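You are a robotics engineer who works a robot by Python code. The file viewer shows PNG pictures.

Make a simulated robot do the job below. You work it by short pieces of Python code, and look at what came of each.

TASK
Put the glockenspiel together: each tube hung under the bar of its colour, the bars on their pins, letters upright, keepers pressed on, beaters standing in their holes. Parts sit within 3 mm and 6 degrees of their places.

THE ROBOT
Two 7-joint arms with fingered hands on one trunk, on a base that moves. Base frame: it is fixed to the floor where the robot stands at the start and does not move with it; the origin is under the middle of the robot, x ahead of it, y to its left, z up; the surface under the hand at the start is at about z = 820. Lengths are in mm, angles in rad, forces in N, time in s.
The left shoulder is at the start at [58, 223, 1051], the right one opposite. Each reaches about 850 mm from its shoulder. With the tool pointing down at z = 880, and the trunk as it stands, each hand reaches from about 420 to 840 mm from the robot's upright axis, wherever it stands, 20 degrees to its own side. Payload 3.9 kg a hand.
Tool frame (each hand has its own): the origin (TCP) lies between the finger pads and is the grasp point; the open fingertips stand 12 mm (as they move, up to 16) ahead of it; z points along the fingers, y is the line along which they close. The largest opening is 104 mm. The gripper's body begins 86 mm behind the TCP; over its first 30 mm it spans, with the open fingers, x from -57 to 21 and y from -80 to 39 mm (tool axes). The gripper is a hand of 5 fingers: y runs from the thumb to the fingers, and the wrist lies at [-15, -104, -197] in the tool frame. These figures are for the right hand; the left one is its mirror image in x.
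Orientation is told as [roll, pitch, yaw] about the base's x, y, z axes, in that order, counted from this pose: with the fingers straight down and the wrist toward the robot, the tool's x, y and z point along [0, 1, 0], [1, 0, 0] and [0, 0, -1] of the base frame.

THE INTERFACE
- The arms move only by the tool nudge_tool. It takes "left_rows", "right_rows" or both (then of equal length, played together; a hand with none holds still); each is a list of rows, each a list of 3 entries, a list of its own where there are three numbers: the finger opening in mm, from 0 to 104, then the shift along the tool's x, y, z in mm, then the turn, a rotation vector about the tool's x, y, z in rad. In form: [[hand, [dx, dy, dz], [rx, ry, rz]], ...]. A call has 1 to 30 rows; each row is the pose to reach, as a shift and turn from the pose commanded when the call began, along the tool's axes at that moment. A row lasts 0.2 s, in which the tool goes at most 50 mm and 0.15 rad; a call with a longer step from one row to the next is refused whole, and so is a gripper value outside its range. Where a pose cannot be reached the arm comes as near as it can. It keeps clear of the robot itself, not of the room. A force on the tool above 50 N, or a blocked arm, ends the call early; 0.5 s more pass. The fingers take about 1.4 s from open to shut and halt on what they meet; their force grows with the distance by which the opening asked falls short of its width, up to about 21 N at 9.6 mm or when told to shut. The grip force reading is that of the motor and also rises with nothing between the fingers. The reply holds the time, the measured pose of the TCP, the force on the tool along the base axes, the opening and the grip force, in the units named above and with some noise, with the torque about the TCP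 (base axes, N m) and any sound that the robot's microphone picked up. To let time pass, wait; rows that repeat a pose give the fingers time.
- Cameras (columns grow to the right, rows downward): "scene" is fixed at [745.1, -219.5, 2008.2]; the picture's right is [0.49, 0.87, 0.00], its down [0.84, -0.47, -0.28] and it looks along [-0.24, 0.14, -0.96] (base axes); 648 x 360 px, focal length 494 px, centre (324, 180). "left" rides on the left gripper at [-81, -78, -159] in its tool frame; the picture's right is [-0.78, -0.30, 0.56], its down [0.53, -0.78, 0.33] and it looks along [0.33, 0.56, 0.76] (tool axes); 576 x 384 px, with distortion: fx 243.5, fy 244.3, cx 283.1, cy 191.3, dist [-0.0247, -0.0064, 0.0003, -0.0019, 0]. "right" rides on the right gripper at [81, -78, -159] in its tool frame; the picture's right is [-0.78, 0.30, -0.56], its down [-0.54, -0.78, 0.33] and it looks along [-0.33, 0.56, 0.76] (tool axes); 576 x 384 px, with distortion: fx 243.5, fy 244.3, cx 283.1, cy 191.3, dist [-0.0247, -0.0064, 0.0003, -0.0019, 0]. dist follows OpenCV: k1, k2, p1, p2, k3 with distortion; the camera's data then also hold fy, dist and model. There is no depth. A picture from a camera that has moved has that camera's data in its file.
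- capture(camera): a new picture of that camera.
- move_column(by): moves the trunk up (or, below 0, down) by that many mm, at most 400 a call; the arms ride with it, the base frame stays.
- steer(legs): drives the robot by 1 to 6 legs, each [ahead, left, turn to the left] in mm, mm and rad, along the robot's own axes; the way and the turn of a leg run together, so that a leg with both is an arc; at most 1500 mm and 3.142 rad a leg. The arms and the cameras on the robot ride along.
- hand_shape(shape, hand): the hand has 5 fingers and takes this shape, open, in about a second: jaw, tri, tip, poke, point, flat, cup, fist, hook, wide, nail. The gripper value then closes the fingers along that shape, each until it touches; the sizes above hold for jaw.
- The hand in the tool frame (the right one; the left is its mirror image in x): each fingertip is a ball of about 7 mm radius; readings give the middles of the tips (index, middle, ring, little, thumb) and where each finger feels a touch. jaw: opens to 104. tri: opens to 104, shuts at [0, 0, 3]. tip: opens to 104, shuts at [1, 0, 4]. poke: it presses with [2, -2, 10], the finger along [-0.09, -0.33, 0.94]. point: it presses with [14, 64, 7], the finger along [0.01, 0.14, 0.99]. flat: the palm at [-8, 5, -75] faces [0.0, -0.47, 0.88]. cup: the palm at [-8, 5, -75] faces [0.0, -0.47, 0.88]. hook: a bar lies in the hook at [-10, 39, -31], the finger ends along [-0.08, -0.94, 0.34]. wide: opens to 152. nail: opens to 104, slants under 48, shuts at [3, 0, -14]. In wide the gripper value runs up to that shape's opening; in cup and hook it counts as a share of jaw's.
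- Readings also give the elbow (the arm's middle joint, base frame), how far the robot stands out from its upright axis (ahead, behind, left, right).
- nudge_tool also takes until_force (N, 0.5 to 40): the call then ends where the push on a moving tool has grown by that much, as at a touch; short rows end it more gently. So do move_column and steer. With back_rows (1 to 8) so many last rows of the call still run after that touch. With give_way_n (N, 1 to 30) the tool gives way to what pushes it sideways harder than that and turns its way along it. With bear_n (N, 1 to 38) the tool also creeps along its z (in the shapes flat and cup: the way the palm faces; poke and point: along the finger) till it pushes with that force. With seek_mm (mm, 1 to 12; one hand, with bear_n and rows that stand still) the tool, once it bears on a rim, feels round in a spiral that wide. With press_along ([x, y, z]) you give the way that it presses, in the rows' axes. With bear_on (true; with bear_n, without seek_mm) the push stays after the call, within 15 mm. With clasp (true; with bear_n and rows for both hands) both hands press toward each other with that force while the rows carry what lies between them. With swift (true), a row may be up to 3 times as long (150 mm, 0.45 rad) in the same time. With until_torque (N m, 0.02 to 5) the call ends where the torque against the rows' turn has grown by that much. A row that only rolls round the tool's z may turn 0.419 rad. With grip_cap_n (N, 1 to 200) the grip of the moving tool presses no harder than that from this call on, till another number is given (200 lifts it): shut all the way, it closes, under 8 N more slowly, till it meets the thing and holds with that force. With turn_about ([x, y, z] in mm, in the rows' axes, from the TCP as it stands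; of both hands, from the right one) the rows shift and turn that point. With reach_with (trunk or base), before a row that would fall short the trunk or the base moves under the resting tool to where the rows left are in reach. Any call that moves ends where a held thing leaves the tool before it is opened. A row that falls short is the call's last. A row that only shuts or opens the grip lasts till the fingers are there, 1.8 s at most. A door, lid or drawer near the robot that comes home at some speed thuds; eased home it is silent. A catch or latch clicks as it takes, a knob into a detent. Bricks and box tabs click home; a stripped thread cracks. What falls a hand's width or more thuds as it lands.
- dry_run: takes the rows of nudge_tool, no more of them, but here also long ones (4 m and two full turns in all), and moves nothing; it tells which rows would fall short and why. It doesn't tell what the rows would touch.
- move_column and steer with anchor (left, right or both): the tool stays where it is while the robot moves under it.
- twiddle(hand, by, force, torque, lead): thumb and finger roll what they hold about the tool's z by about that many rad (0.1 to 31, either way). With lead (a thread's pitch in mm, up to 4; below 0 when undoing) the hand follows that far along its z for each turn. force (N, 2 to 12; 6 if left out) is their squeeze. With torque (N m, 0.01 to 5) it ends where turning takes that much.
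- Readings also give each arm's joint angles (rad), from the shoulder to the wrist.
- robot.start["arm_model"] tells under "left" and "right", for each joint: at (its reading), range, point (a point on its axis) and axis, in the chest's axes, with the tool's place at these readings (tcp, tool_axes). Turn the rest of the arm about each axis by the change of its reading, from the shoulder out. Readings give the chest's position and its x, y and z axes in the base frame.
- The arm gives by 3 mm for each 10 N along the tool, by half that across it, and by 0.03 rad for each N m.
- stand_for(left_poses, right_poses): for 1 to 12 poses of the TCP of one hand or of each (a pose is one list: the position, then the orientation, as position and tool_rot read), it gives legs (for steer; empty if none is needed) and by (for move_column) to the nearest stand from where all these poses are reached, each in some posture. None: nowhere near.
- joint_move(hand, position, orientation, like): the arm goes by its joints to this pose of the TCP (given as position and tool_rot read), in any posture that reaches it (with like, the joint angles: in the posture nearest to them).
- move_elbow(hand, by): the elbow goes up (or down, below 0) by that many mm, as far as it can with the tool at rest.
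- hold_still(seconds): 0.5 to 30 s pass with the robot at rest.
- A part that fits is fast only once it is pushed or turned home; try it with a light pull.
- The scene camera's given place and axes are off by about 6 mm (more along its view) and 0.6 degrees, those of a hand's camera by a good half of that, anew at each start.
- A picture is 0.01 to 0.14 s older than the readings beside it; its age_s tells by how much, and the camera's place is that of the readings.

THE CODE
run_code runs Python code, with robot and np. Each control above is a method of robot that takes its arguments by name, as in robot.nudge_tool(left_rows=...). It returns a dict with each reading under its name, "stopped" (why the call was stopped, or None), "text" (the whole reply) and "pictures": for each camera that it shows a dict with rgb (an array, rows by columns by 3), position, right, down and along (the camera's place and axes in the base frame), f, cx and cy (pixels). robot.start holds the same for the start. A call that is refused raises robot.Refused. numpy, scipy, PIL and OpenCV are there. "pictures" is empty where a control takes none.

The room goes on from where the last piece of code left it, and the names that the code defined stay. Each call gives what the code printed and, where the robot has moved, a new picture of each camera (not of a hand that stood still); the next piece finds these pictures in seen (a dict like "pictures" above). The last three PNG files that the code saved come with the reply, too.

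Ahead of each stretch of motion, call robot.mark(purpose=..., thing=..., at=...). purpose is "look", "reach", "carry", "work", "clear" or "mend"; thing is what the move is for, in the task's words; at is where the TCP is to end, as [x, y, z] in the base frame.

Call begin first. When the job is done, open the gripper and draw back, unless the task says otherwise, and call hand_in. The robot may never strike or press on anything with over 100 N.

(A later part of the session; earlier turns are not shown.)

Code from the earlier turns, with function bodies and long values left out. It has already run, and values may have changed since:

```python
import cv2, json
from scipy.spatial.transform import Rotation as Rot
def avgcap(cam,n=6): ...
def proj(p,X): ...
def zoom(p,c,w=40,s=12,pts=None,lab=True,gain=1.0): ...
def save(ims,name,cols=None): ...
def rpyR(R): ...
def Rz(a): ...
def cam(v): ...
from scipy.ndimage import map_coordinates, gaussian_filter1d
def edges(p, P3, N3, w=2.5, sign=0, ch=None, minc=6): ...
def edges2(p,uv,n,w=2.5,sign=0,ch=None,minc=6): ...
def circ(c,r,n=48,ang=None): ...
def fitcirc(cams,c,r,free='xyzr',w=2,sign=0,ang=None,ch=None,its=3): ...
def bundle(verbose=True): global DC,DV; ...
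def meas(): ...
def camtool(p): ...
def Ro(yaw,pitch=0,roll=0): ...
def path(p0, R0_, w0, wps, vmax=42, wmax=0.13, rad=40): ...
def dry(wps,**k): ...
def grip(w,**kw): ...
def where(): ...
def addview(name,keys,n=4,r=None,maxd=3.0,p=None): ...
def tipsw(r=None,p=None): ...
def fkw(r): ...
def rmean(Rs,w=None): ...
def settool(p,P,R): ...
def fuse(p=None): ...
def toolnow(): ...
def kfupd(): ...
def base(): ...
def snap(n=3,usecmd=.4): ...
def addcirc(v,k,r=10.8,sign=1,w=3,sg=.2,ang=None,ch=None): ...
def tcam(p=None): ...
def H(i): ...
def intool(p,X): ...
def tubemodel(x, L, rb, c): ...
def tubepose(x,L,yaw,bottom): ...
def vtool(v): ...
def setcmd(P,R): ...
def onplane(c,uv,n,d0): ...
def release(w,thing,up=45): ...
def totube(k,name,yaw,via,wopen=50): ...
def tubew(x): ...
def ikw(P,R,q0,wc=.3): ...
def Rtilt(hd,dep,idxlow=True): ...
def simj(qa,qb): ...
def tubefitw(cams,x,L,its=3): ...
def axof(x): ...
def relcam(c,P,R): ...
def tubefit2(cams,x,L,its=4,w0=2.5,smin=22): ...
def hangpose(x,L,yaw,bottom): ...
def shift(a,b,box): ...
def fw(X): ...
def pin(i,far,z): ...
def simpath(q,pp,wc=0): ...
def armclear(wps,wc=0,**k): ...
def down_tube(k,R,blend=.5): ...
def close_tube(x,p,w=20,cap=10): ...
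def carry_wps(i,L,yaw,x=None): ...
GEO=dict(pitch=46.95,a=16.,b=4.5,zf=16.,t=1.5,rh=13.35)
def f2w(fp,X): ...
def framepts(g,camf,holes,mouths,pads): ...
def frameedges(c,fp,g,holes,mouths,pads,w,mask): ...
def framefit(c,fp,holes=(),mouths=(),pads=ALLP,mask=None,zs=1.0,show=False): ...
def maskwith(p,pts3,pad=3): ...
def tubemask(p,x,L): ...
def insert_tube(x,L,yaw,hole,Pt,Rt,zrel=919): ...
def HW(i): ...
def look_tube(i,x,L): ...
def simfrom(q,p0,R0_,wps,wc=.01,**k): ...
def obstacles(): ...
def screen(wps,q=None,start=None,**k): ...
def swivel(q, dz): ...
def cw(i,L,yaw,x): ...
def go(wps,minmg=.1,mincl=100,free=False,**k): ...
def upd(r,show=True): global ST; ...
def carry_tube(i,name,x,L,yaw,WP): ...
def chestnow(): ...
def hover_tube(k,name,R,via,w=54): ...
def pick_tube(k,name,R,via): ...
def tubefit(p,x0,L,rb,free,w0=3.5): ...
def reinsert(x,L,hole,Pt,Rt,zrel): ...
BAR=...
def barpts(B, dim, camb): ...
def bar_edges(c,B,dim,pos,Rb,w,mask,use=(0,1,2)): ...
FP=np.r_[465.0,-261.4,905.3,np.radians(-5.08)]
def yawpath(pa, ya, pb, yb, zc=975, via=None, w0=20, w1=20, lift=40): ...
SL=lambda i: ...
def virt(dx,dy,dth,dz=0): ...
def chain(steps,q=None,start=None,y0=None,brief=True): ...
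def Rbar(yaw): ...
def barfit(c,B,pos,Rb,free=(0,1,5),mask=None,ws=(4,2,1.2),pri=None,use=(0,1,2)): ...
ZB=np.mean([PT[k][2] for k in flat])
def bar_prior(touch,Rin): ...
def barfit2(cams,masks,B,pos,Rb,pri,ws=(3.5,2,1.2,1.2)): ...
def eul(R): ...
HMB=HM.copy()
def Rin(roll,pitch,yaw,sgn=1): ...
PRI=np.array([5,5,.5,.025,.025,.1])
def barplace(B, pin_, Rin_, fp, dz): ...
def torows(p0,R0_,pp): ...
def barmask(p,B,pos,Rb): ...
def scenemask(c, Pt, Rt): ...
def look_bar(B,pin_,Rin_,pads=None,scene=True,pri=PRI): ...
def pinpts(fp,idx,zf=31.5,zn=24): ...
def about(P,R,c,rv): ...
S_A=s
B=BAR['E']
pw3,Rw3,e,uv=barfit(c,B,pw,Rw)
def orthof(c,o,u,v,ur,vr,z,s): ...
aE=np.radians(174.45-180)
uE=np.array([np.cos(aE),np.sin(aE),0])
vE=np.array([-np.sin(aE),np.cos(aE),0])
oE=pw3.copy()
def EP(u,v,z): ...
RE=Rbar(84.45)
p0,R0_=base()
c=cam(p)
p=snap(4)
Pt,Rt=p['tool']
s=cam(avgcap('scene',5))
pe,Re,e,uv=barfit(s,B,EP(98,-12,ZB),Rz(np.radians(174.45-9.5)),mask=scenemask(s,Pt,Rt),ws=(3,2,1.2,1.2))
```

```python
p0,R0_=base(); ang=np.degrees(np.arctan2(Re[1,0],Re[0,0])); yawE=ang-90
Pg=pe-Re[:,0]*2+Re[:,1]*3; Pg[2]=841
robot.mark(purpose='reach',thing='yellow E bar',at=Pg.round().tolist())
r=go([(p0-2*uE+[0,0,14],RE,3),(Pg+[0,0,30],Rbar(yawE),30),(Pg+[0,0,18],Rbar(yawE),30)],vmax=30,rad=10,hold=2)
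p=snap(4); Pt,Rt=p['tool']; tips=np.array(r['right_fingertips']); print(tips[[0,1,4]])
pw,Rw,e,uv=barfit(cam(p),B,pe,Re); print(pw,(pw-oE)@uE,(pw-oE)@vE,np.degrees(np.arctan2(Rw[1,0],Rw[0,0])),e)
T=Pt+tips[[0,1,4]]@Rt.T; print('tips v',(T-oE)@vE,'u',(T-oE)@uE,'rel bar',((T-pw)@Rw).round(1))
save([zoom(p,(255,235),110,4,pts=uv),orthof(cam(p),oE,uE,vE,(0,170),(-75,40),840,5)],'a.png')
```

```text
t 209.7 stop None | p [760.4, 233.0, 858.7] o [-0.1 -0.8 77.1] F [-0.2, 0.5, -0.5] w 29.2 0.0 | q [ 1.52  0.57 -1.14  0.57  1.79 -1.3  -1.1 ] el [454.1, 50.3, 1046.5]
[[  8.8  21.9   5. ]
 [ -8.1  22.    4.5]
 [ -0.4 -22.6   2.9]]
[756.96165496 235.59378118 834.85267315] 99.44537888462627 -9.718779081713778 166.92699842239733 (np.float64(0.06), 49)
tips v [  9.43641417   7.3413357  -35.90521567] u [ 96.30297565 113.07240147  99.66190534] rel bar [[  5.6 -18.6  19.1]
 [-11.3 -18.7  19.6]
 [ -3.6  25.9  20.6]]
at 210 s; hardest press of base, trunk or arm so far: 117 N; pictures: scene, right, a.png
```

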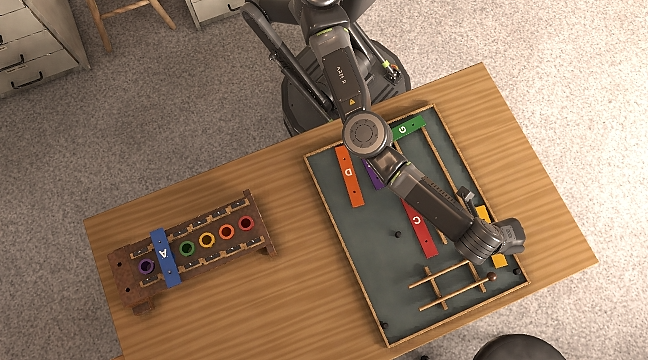

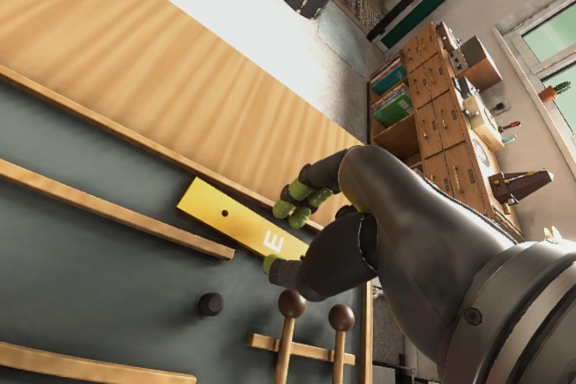

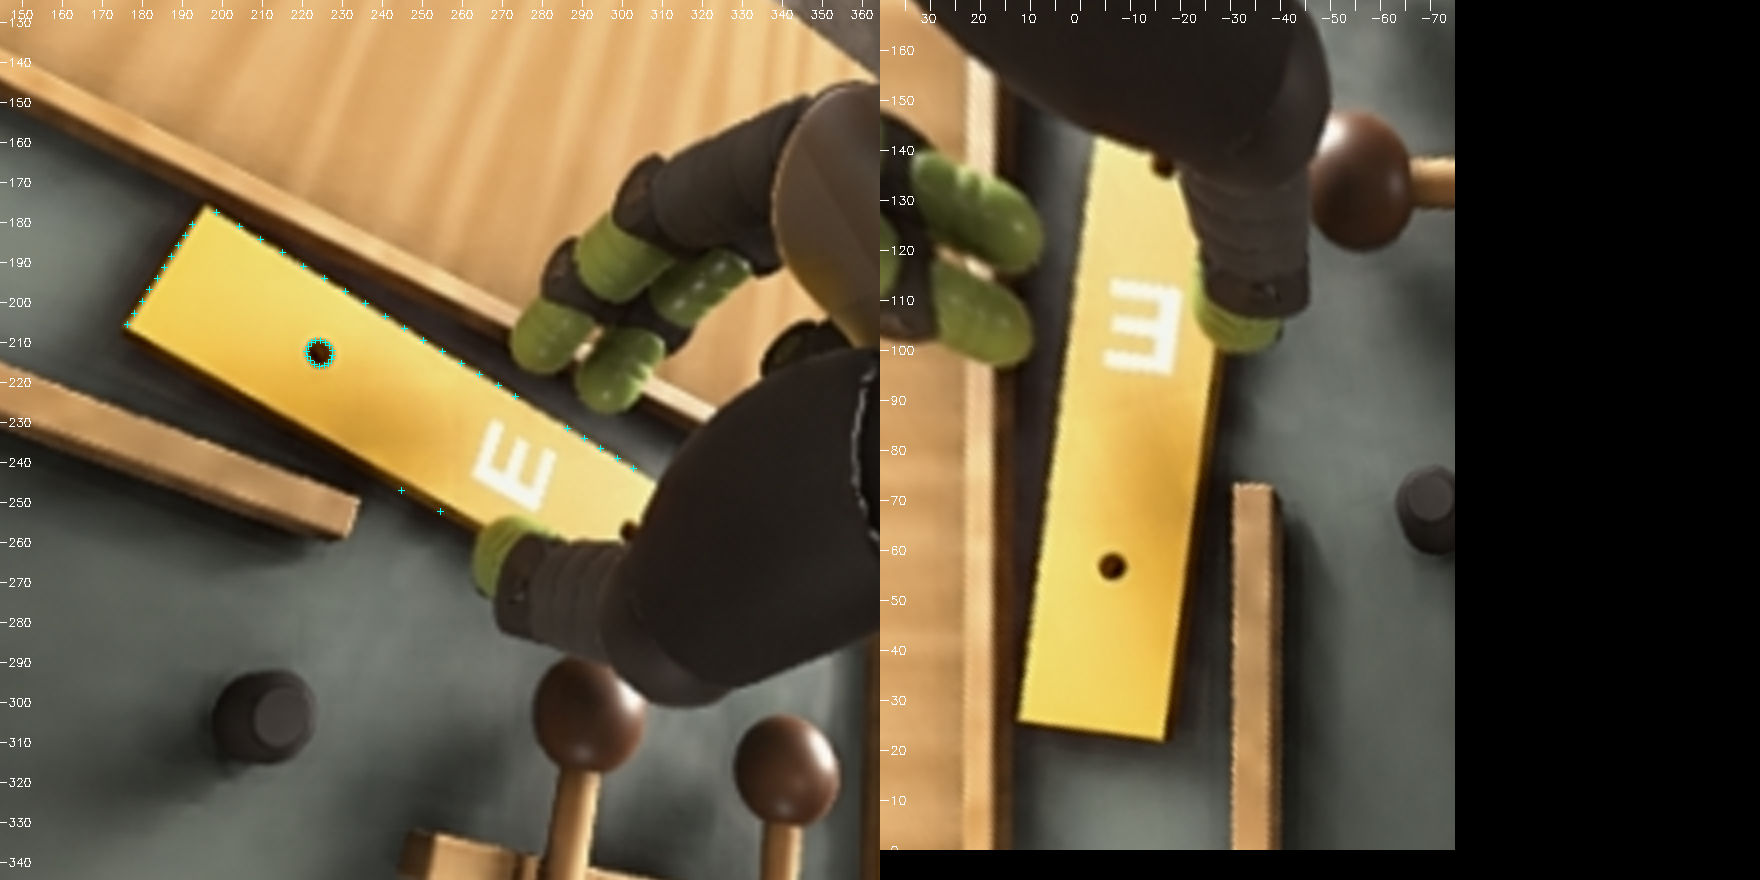

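```python
p0,R0_=base(); Rg=R0_@Rot.from_euler('x',-.025).as_matrix()
r=go([(p0+[0,0,-9],Rg,30),(p0+[0,0,-20],Rg,30)],vmax=4,rad=2,until_force=2.5)
print(r['right_fingertips'])
r=grip(15,grip_cap_n=8,bear_n=3)
p0,R0_=base()
robot.mark(purpose='carry',thing='yellow E bar',at=[456,-354,937])
r=go([(p0+[0,0,22],R0_,15)],vmax=6); print(r['right_fingertips'])
p=snap(4); Pt,Rt=p['tool']
pinE,RinE,e,uv=barfit2([tcam(p)],[HMB],B,np.array([-2,-1.,10.2]),Rin(0,0,0,1),PRI,ws=(6,4,2,1.2,1.2)); print(pinE.round(2),eul(RinE),e)
save([zoom(p,(255,225),100,5,pts=uv[0])],'a.png')
```

```text
t 211.7 stop stopped in row 7 (right hand): the force on the tool changed by as much as was asked; the commanded pose now lies on the row's line, as far along as the tool got | p [759.0, 232.9, 841.0] o [ 0.2 -2.2 77.1] F [0.7, -0.1, 1.6] w 29.6 0.0 | q [ 1.48  0.57 -1.12  0.58  1.8  -1.27 -1.13] el [453.0, 46.0, 1034.9]
[[8.8, 21.9, 5.0], [-8.1, 22.0, 4.5], [-25.0, -7.6, -55.8], [-35.9, -8.0, -62.1], [-0.2, -21.8, 3.7]]
t 213.0 stop None | p [759.4, 230.9, 844.0] o [ 0.1 -2.3 77. ] F [-0.1, -0.5, 6.7] w 21.2 7.6 | q [ 1.48  0.58 -1.12  0.57  1.8  -1.27 -1.13] el [453.2, 44.4, 1035.4]
   tips [[8.8, 15.1, 3.0], [-9.0, 17.3, 3.2], [-24.6, -5.4, -61.3], [-35.8, -6.6, -66.8], [0.3, -15.2, 1.8]]
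t 214.8 stop None | p [760.4, 232.9, 861.3] o [ 0.2 -2.2 77.1] F [-0.2, -0.4, -1.2] w 20.7 8.6 | q [ 1.52  0.58 -1.11  0.58  1.79 -1.3  -1.11] el [454.2, 45.7, 1043.9]
[[7.6, 13.5, 3.8], [-8.8, 17.3, 3.1], [-26.1, -4.2, -65.4], [-37.1, -5.6, -70.4], [0.3, -15.2, 1.8]]
[ 1.36 -0.22 10.21] [ 0.46 -0.72 -1.94] (np.float64(0.08), [50])
at 215 s; hardest press of base, trunk or arm so far: 117 N; pictures: scene, right, a.png
```

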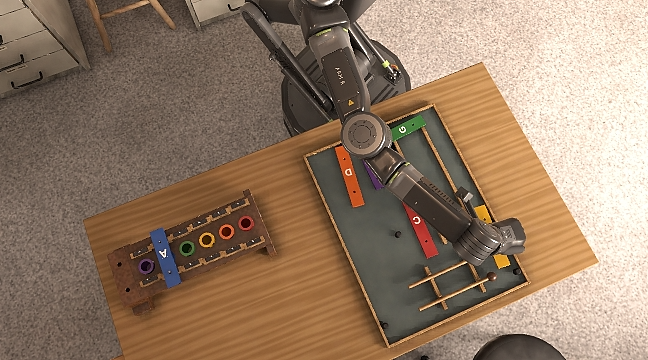

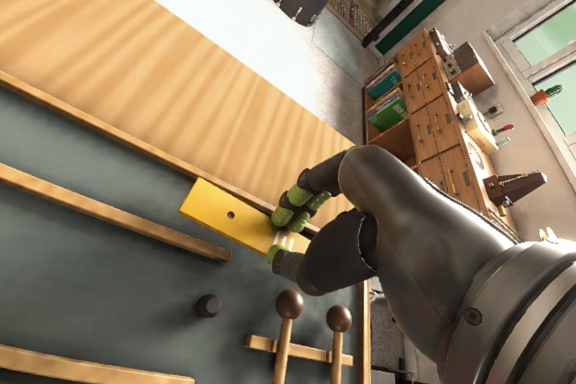

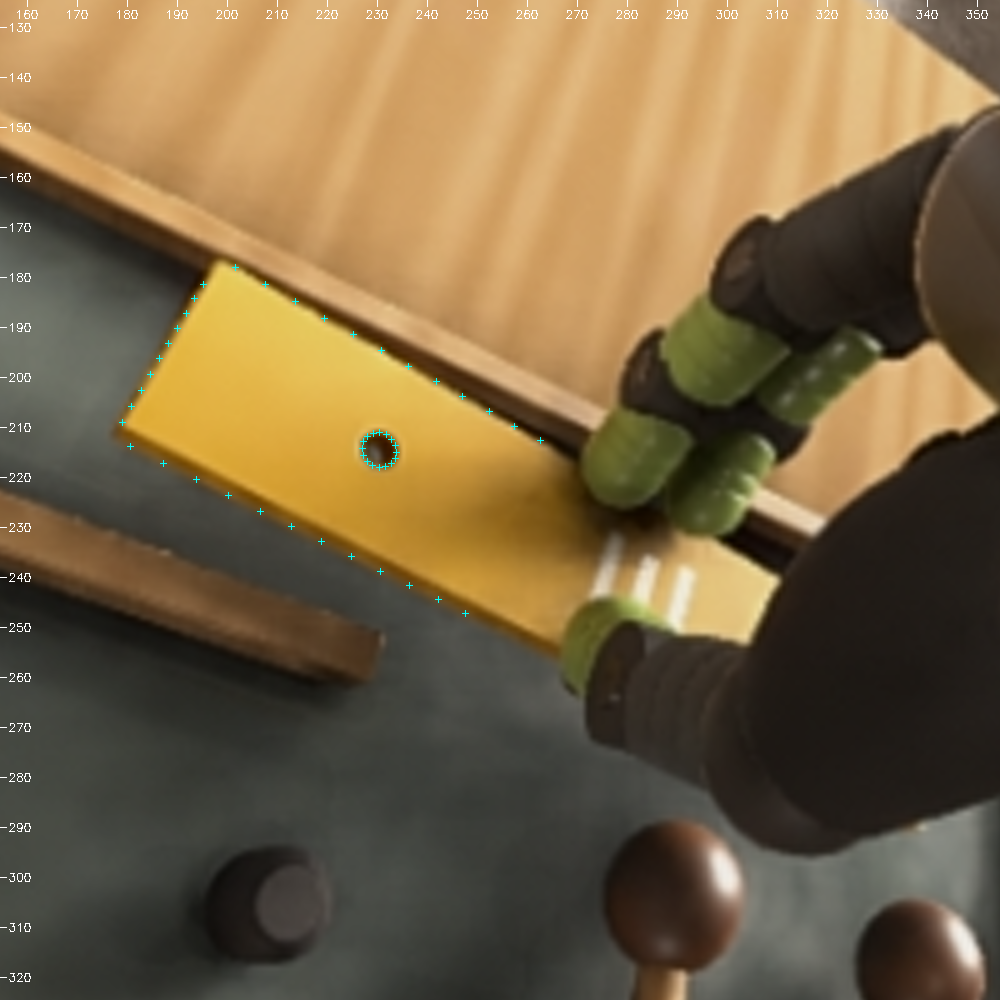

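```python
pin2,Rin2,e,uv=barfit2([tcam(p)],[HMB],B,pinE,RinE,np.array([5,5,5,.2,.2,.2]),ws=(3,2,1.2,1.2)); print(pin2.round(2),eul(Rin2),e)
L=B['dim'][0]; cor=np.array([[a*L/2,b*15.05,z] for a in (1,) for b in (1,-1) for z in (0,-5)]+[[x,b*15.05,z] for x in (20,40,60) for b in (1,-1) for z in (0,-5)])
save([zoom(p,(215,215),45,11,pts=proj(tcam(p),cor@RinE.T+pinE),gain=1.5),zoom(p,(215,215),45,11,pts=proj(tcam(p),cor@Rin2.T+pin2),gain=1.5)],'a.png')
```

```text
[ 1.45 -0.74  9.11] [ 0.95 -1.67 -1.45] (np.float64(0.07), [50])
at 215 s; hardest press of base, trunk or arm so far: 117 N; pictures: a.png
```

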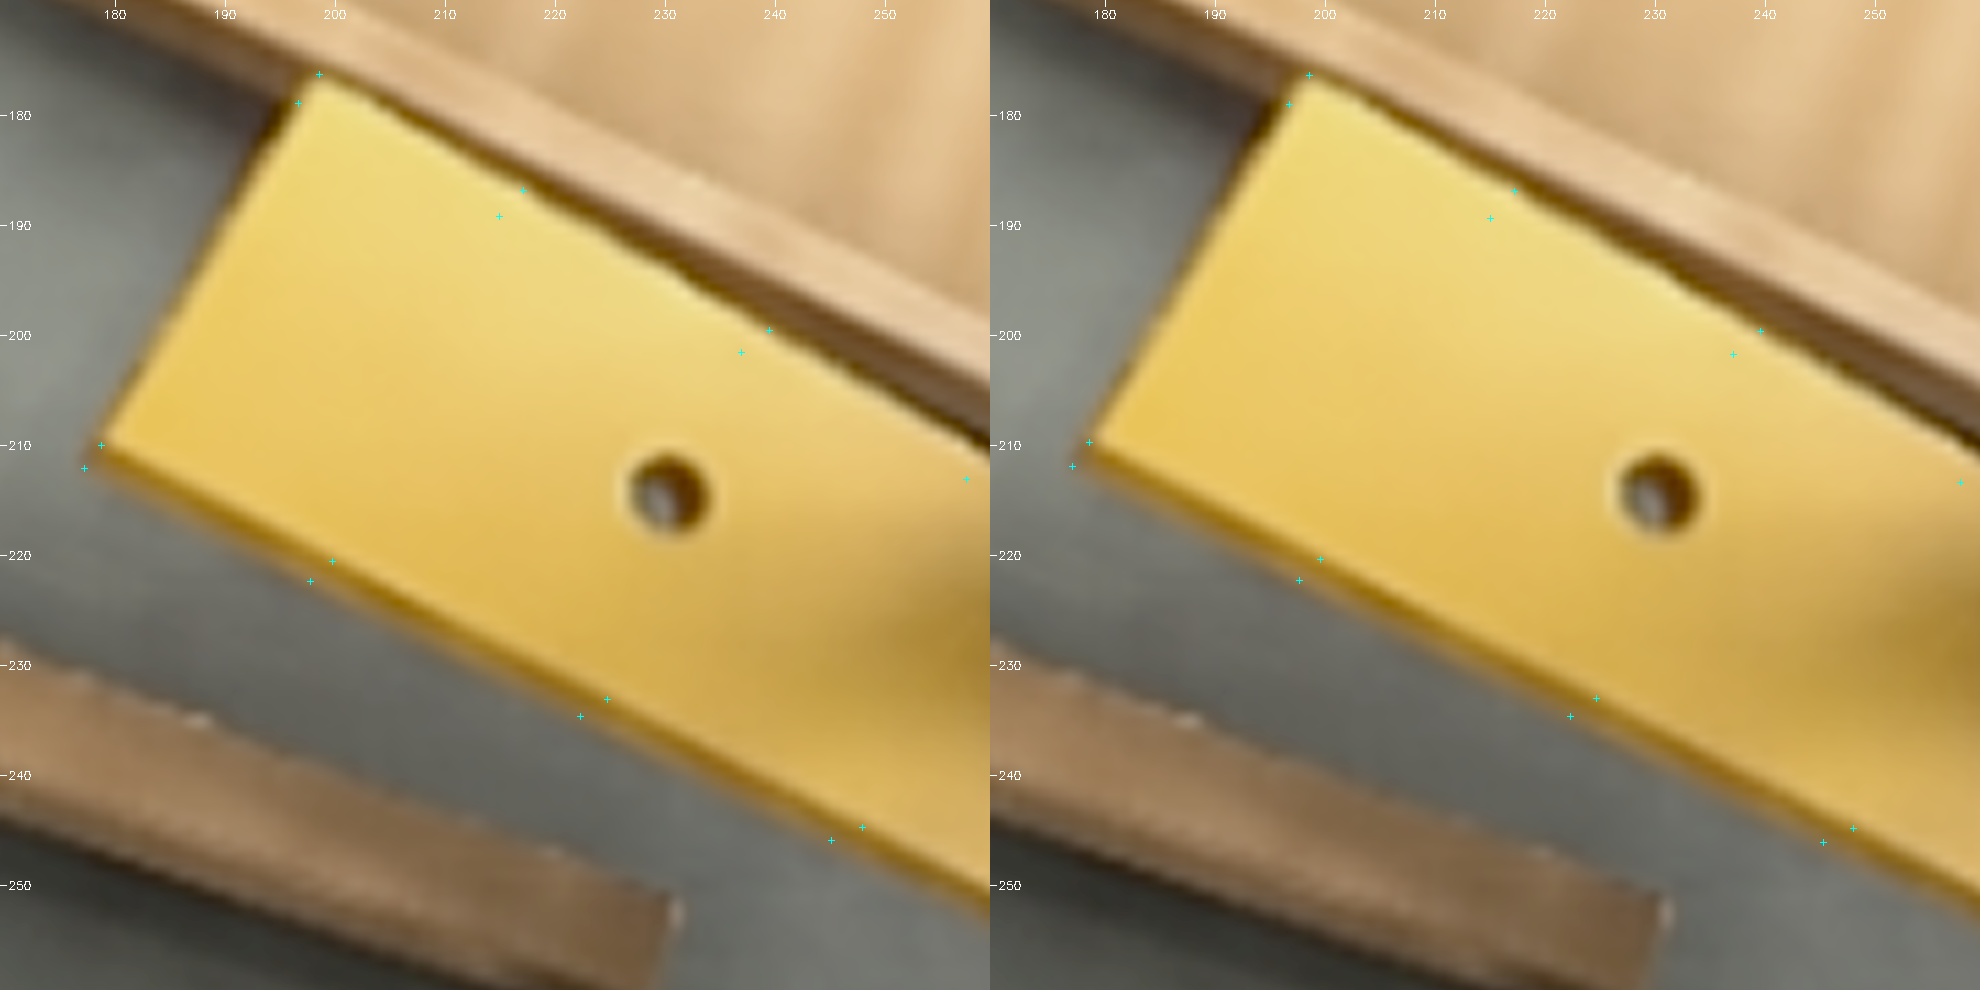

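```python
s=cam(avgcap('scene',10)); m=scenemask(s,Pt,Rt)
# direction in the scene alone (position free)
pw,Rw,e,uv=barfit(s,B,Pt+Rt@pinE,Rt@RinE,mask=m,ws=(2.5,1.5,1.2,1.2)); print('scene',(pw-Pt)@Rt,eul(Rt.T@Rw),e)
pin3,Rin3,e,uv2=barfit2([tcam(p),relcam(s,Pt,Rt)],[HMB,m],B,pinE,RinE,PRI); print('both',pin3.round(2),eul(Rin3),e)
save([zoom(s,proj(s,Pt+Rt@pinE)[0],40,12,pts=uv)],'a.png')
FP2=FP.copy(); FP2[0]=466.2
Ph,Rh=barplace(B,pin3,Rin3,FP2,23); print(Ph,np.degrees(rpyR(Rh)))
p0,R0_=base(); y0=np.degrees(rpyR(R0_)[2]); y1=np.degrees(rpyR(Rh)[2])
wp=yawpath(p0,y0,Ph+[0,0,10],y1,via=[610,-60,978],w0=15,w1=15,lift=30)
wp=[(a,R@Rot.from_euler('x',-.03).as_matrix(),w) for a,R,w in wp[:-1]]+[(Ph+[0,0,10],Rh,15),(Ph,Rh,15)]
print(screen(wp,vmax=30,wmax=.115)); print([a.round() for a,_,_ in wp])
```

```text
scene [ 1.25533599 -0.7905123  10.20378432] [ 0.47 -0.72 -2.27] (np.float64(0.08), 17)
both [ 1.36 -0.28 10.14] [ 0.64 -0.8  -1.86] (np.float64(0.07), [50, 16])
[ 456.41292904 -354.46112411  959.04356162] [  0.82356407  -0.61550933 -96.94017098]
{'elbow': 189, 'link': 189, 'mg': np.float64(0.26), 'j': 6, 'err': np.float64(0.0), 'q': array([ 1.46,  1.94, -1.23,  1.56,  0.99, -1.72,  1.59]), 'el': array([ 152., -223., 1116.])}
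[array([760., 231., 894.]), array([685.,  85., 961.]), array([610., -60., 978.]), array([ 533., -207.,  976.]), array([ 456., -354.,  969.]), array([ 456., -354.,  959.])]
at 215 s; hardest press of base, trunk or arm so far: 117 N; pictures: a.png
```

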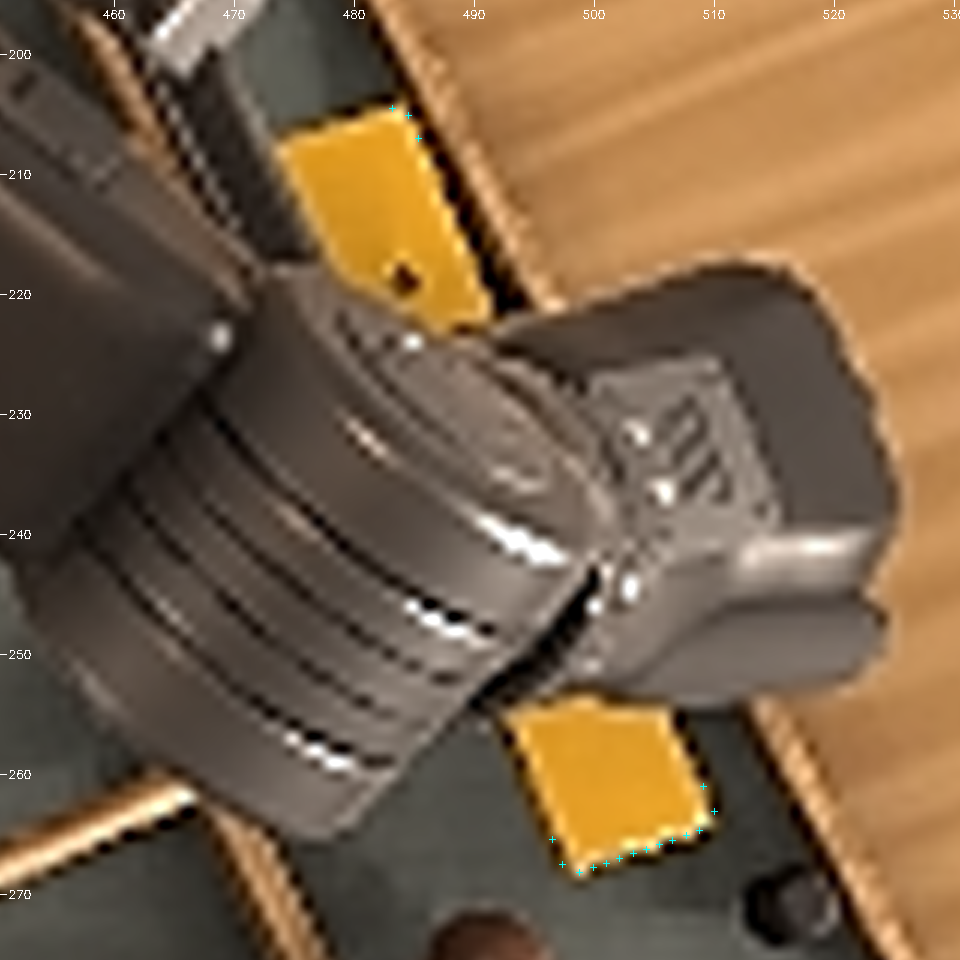

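```python
def colmask(c,B,pos,Rb,grow=2):
    im=c['rgb'].astype(float); sc=im@np.array(B['ch'])*-1 if False else im@np.array(B['ch'])
    L=B['dim'][0]; q=proj(c,np.array([[x,y,0] for x in np.linspace(-L/2+5,L/2-5,40) for y in (-10,10)])@Rb.T+pos)
    v=map_coordinates(sc,[q[:,1],q[:,0]],order=1); return sc,v
sc_,v=colmask(s,B,Pt+Rt@pinE,Rt@RinE); print(np.percentile(v,[5,30,50,70,95]).round(), sc_[260,500], sc_[250,480], sc_[200,520])
def barcol(c,B,pos,Rb,grow=1):
    # 0 where the picture has the bar's own colour (and next to it)
    im=c['rgb'].astype(float)+8; ch=im/im.sum(2,keepdims=True); ref=np.array(B['rgb'],float)+8; ref/=ref.sum()
    m=(np.linalg.norm(ch-ref,axis=2)<B.get('tol',.07)).astype(np.uint8); m=cv2.morphologyEx(m,cv2.MORPH_CLOSE,np.ones((5,5),np.uint8)); m=cv2.morphologyEx(m,cv2.MORPH_OPEN,np.ones((3,3),np.uint8))
    return 1-cv2.dilate(m,np.ones((2*grow+1,)*2,np.uint8))
for k,Bk in BAR.items():
    Rk=Rz(np.radians(Bk['ang'])); 
    if k=='A': pos=f2w(FP,[0,-GEO['pitch']*4,GEO['zf']+5])[0]; Rk=Rz(FP[3]); ss=s
    else: pos=Bk['pos']; ss=S_A
    q=proj(ss,np.array([[x,y,0] for x in np.linspace(-50,50,20) for y in (-9,9)])@Rk.T+pos); Bk['rgb']=np.median(ss['rgb'][q[:,1].round().astype(int),q[:,0].round().astype(int)],0); print(k,Bk['rgb'])
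m=barcol(s,B,None,None,2)
pw,Rw,e,uv=barfit(s,B,Pt+Rt@pinE,Rt@RinE,mask=m,ws=(2.5,1.5,1.2,1.2)); print('scene',(pw-Pt)@Rt,eul(Rt.T@Rw),e)
save([zoom(s,proj(s,Pt+Rt@pinE)[0],40,12,pts=uv)],'a.png')
robot.mark(purpose='carry',thing='yellow E bar',at=(Ph-[0,0,23]).round().tolist())
r=go(wp,vmax=30,wmax=.115,hold=1); print(r['right_fingertips'])
pin,Rn,fp,Pt,Rt=look_bar(B,pin3,Rin3)
```

```text
[-193. -170.  -81.  -68.  -52.] -185.70000000000002 -57.35000000000001 -131.65
C [194.   59.   50.5]
D [231.   98.   36.5]
E [251. 181.  45.]
G [ 72.  126.5  61.5]
A [ 60.  77. 120.]
c [108.  62. 120.]
scene [ 1.47365979 -0.62476921 10.2078618 ] [ 0.46 -0.72 -1.9 ] (np.float64(0.13), 69)
t 218.7 stop None | p [599.6, -78.3, 975.2] o [ -0.2  -1.6 -16. ] F [-0.1, 0.0, -1.5] w 20.7 8.3 | q [ 1.48  1.67 -1.1   1.9   1.16 -1.36  0.86] el [236.5, -208.6, 1099.1]
t 222.5 stop None | p [457.6, -354.3, 959.1] o [  0.7  -0.3 -97. ] F [0.2, -0.4, -0.6] w 20.8 8.0 | q [ 1.48  1.92 -1.24  1.54  0.98 -1.73  1.58] el [152.8, -224.0, 1114.4]
[[7.6, 13.5, 3.8], [-8.8, 17.3, 3.1], [-26.1, -4.2, -65.4], [-37.1, -5.6, -70.4], [0.3, -15.2, 1.8]]
frame [ 466.13 -260.28  906.  ] -5.14 (np.float64(0.16), 120)
hand only [ 1.61 -0.7  10.09] [ 0.4  -1.13 -2.9 ] (np.float64(0.06), [52])
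with scene [ 1.74 -0.78  9.9 ] [ 0.67 -0.62 -3.16] (np.float64(0.1), [52, 48])
far hole off [ 2.08 -0.2  21.98] near hole off [ 2.11 -2.17 21.85] rpy [ 0.27 -0.09  1.35]
at 223 s; hardest press of base, trunk or arm so far: 117 N; pictures: scene, right, a.png, b.png
```

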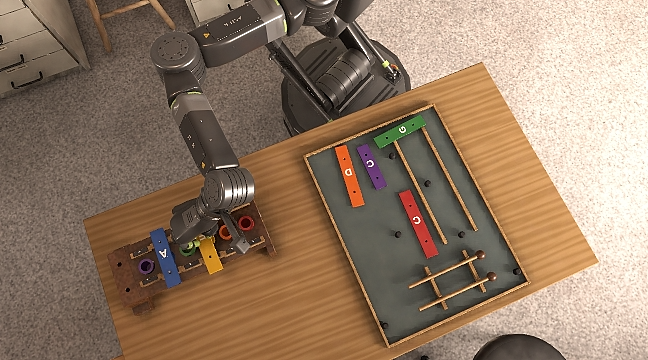

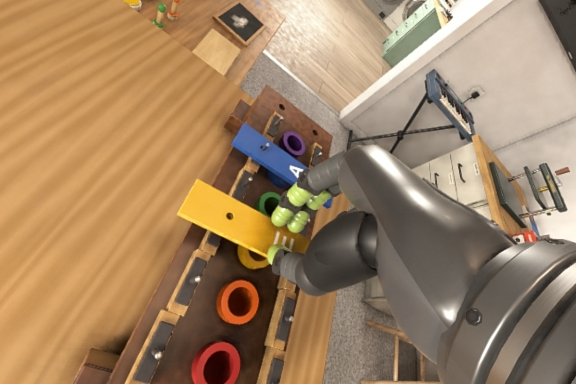

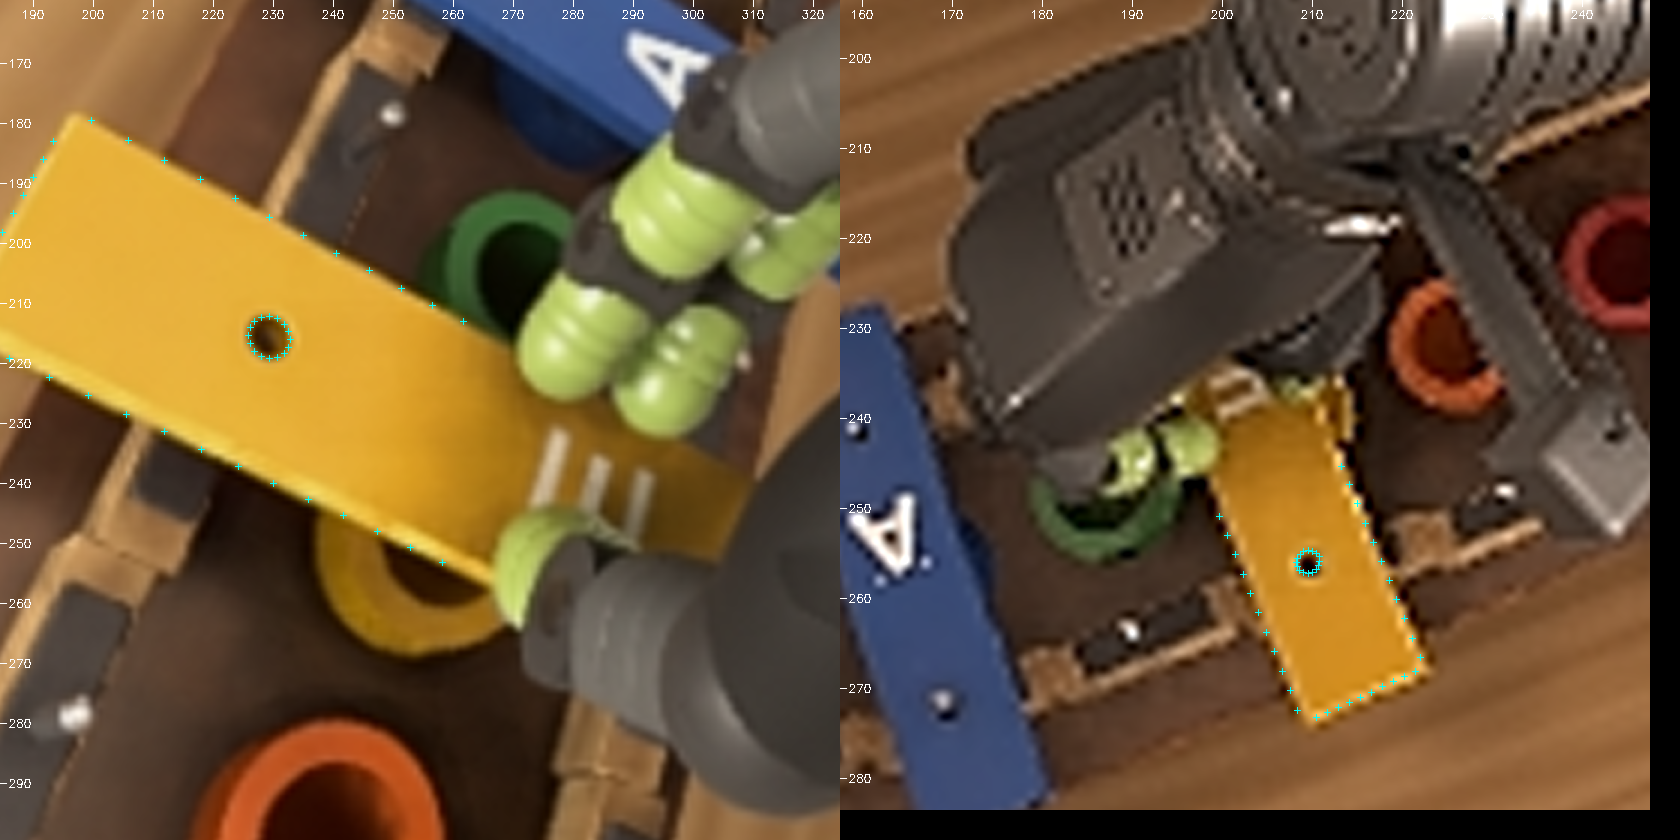

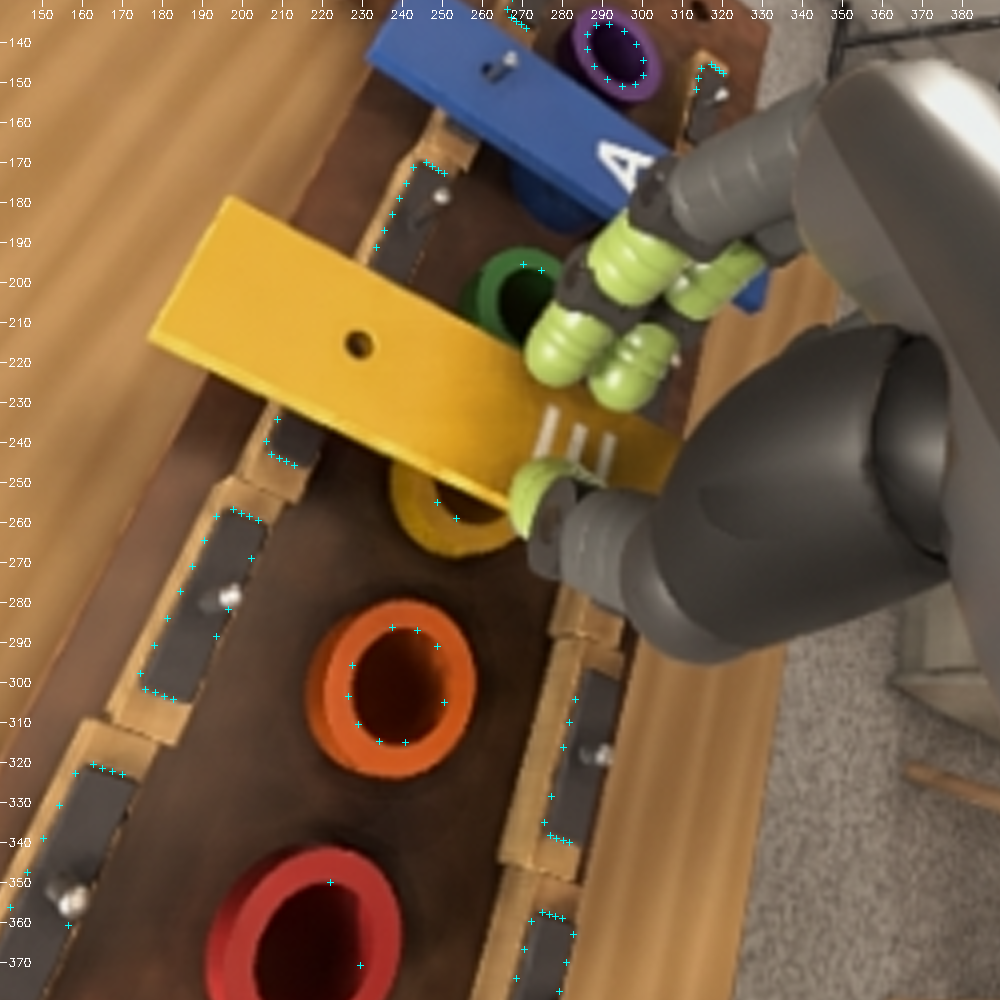

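```python
def step_to(Pd,Rd,Pt,Rt,k=1.0):
    # command that moves the measured pose (Pt,Rt) to (Pd,Rd)
    p0,R0_=base(); return p0+(Pd-Pt),Rd@Rt.T@R0_
Pd,Rd=barplace(B,pin,Rn,fp,18.3); Pc,Rc=step_to(Pd,Rd,Pt,Rt)
r=go([(Pc,Rc,15)],vmax=4,wmax=.02,hold=1)
pin,Rn,fp,Pt,Rt=look_bar(B,pin,Rn)
```

```text
t 223.4 stop None | p [454.5, -353.2, 952.5] o [  0.9  -0.7 -98.2] F [0.0, 0.0, -0.9] w 20.8 7.9 | q [ 1.48  1.93 -1.26  1.56  0.98 -1.73  1.62] el [149.8, -225.1, 1116.4]
frame [ 465.61 -260.12  905.33] -5.19 (np.float64(0.19), 123)
hand only [ 1.59 -0.77  9.86] [ 0.56 -1.12 -2.93] (np.float64(0.06), [52])
with scene [ 1.8  -0.95  9.49] [ 1.02 -0.31 -3.32] (np.float64(0.11), [52, 48])
far hole off [-1.16  0.82 17.97] near hole off [-1.15  0.34 17.28] rpy [ 0.25 -0.47  0.33]
at 223 s; hardest press of base, trunk or arm so far: 117 N; pictures: scene, right, a.png, b.png
```

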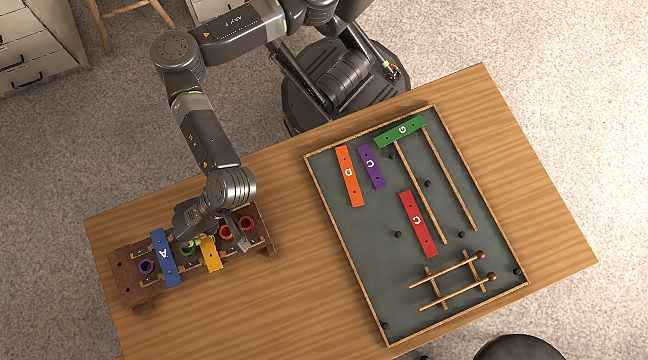

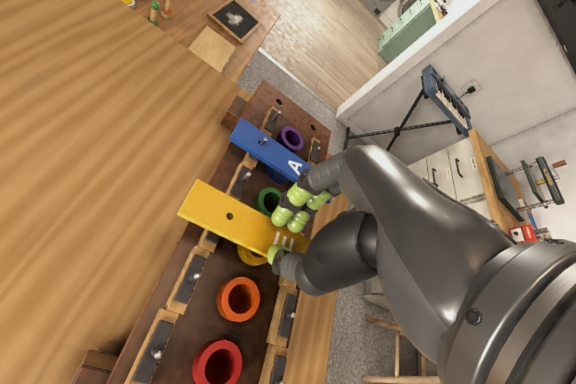

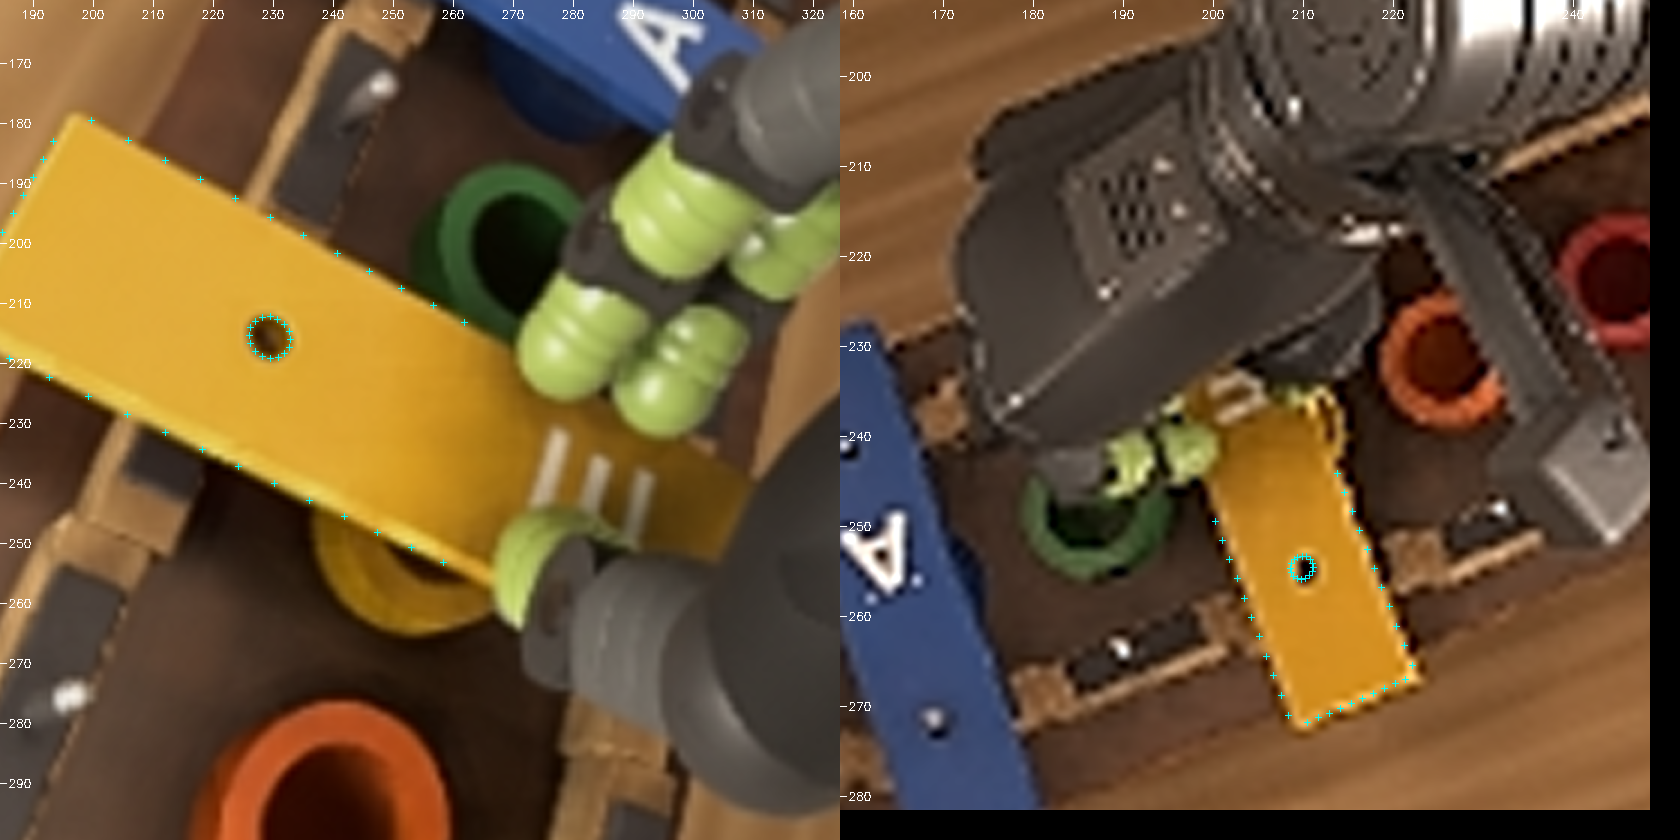

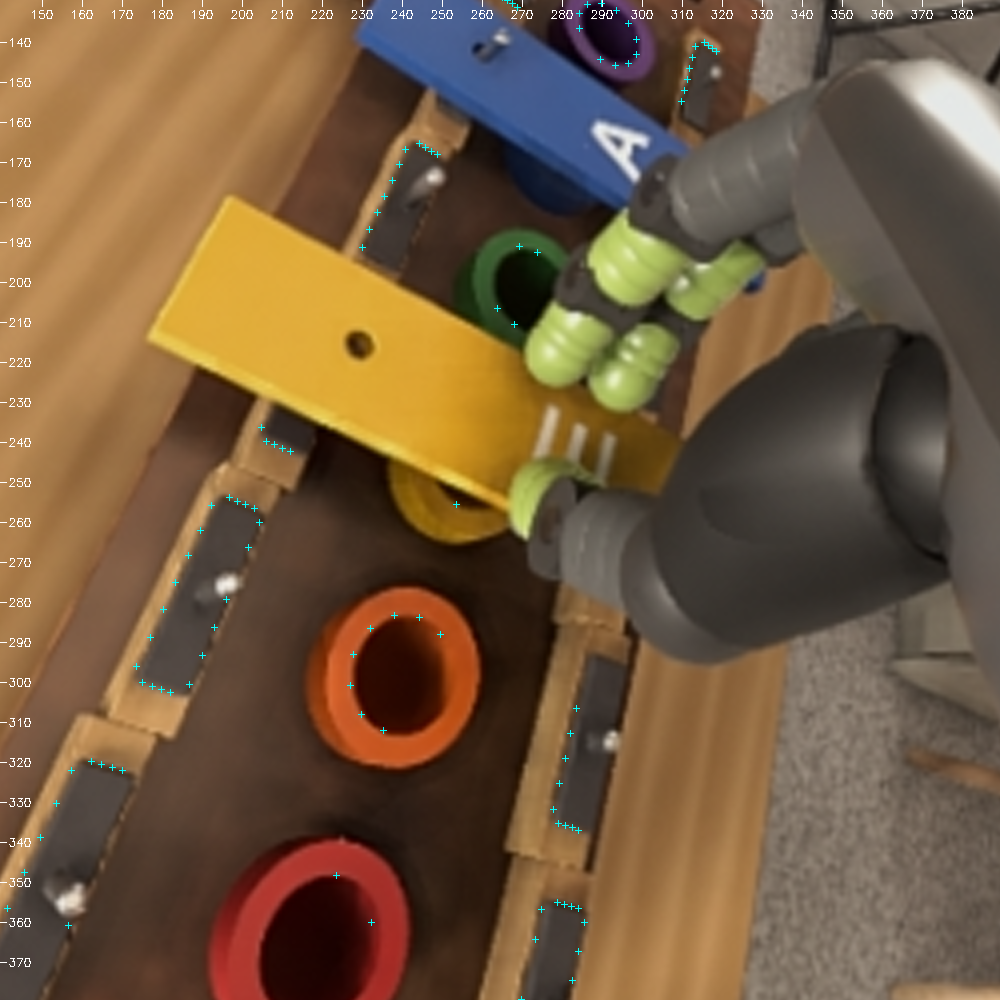

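```python
Rf_=Rz(fp[3]); p0,R0_=base(); dl=Rf_@[1.1,-.55,0]
r=go([(p0+dl+[0,0,-1],R0_,15),(p0+dl+[0,0,-7],R0_,15)],vmax=2.5,rad=.5,until_force=1.5)
pin,Rn,fp,Pt,Rt=look_bar(B,pin,Rn)
```

```text
t 224.6 stop None | p [457.0, -353.6, 946.4] o [  0.9  -0.7 -98.2] F [0.1, 0.0, -1.0] w 20.8 8.3 | q [ 1.48  1.93 -1.28  1.57  0.98 -1.71  1.63] el [149.8, -225.1, 1116.4]
frame [ 466.51 -260.75  905.87] -5.16 (np.float64(0.18), 128)
hand only [ 1.68 -0.94  9.45] [ 0.21 -1.51 -2.79] (np.float64(0.07), [52])
with scene [ 1.83 -1.03  9.25] [ 0.66 -0.72 -3.17] (np.float64(0.1), [52, 48])
far hole off [-0.44  0.81 10.57] near hole off [-0.44  0.56 10.51] rpy [-0.09 -0.04  0.17]
at 225 s; hardest press of base, trunk or arm so far: 117 N; pictures: scene, right, a.png, b.png
```

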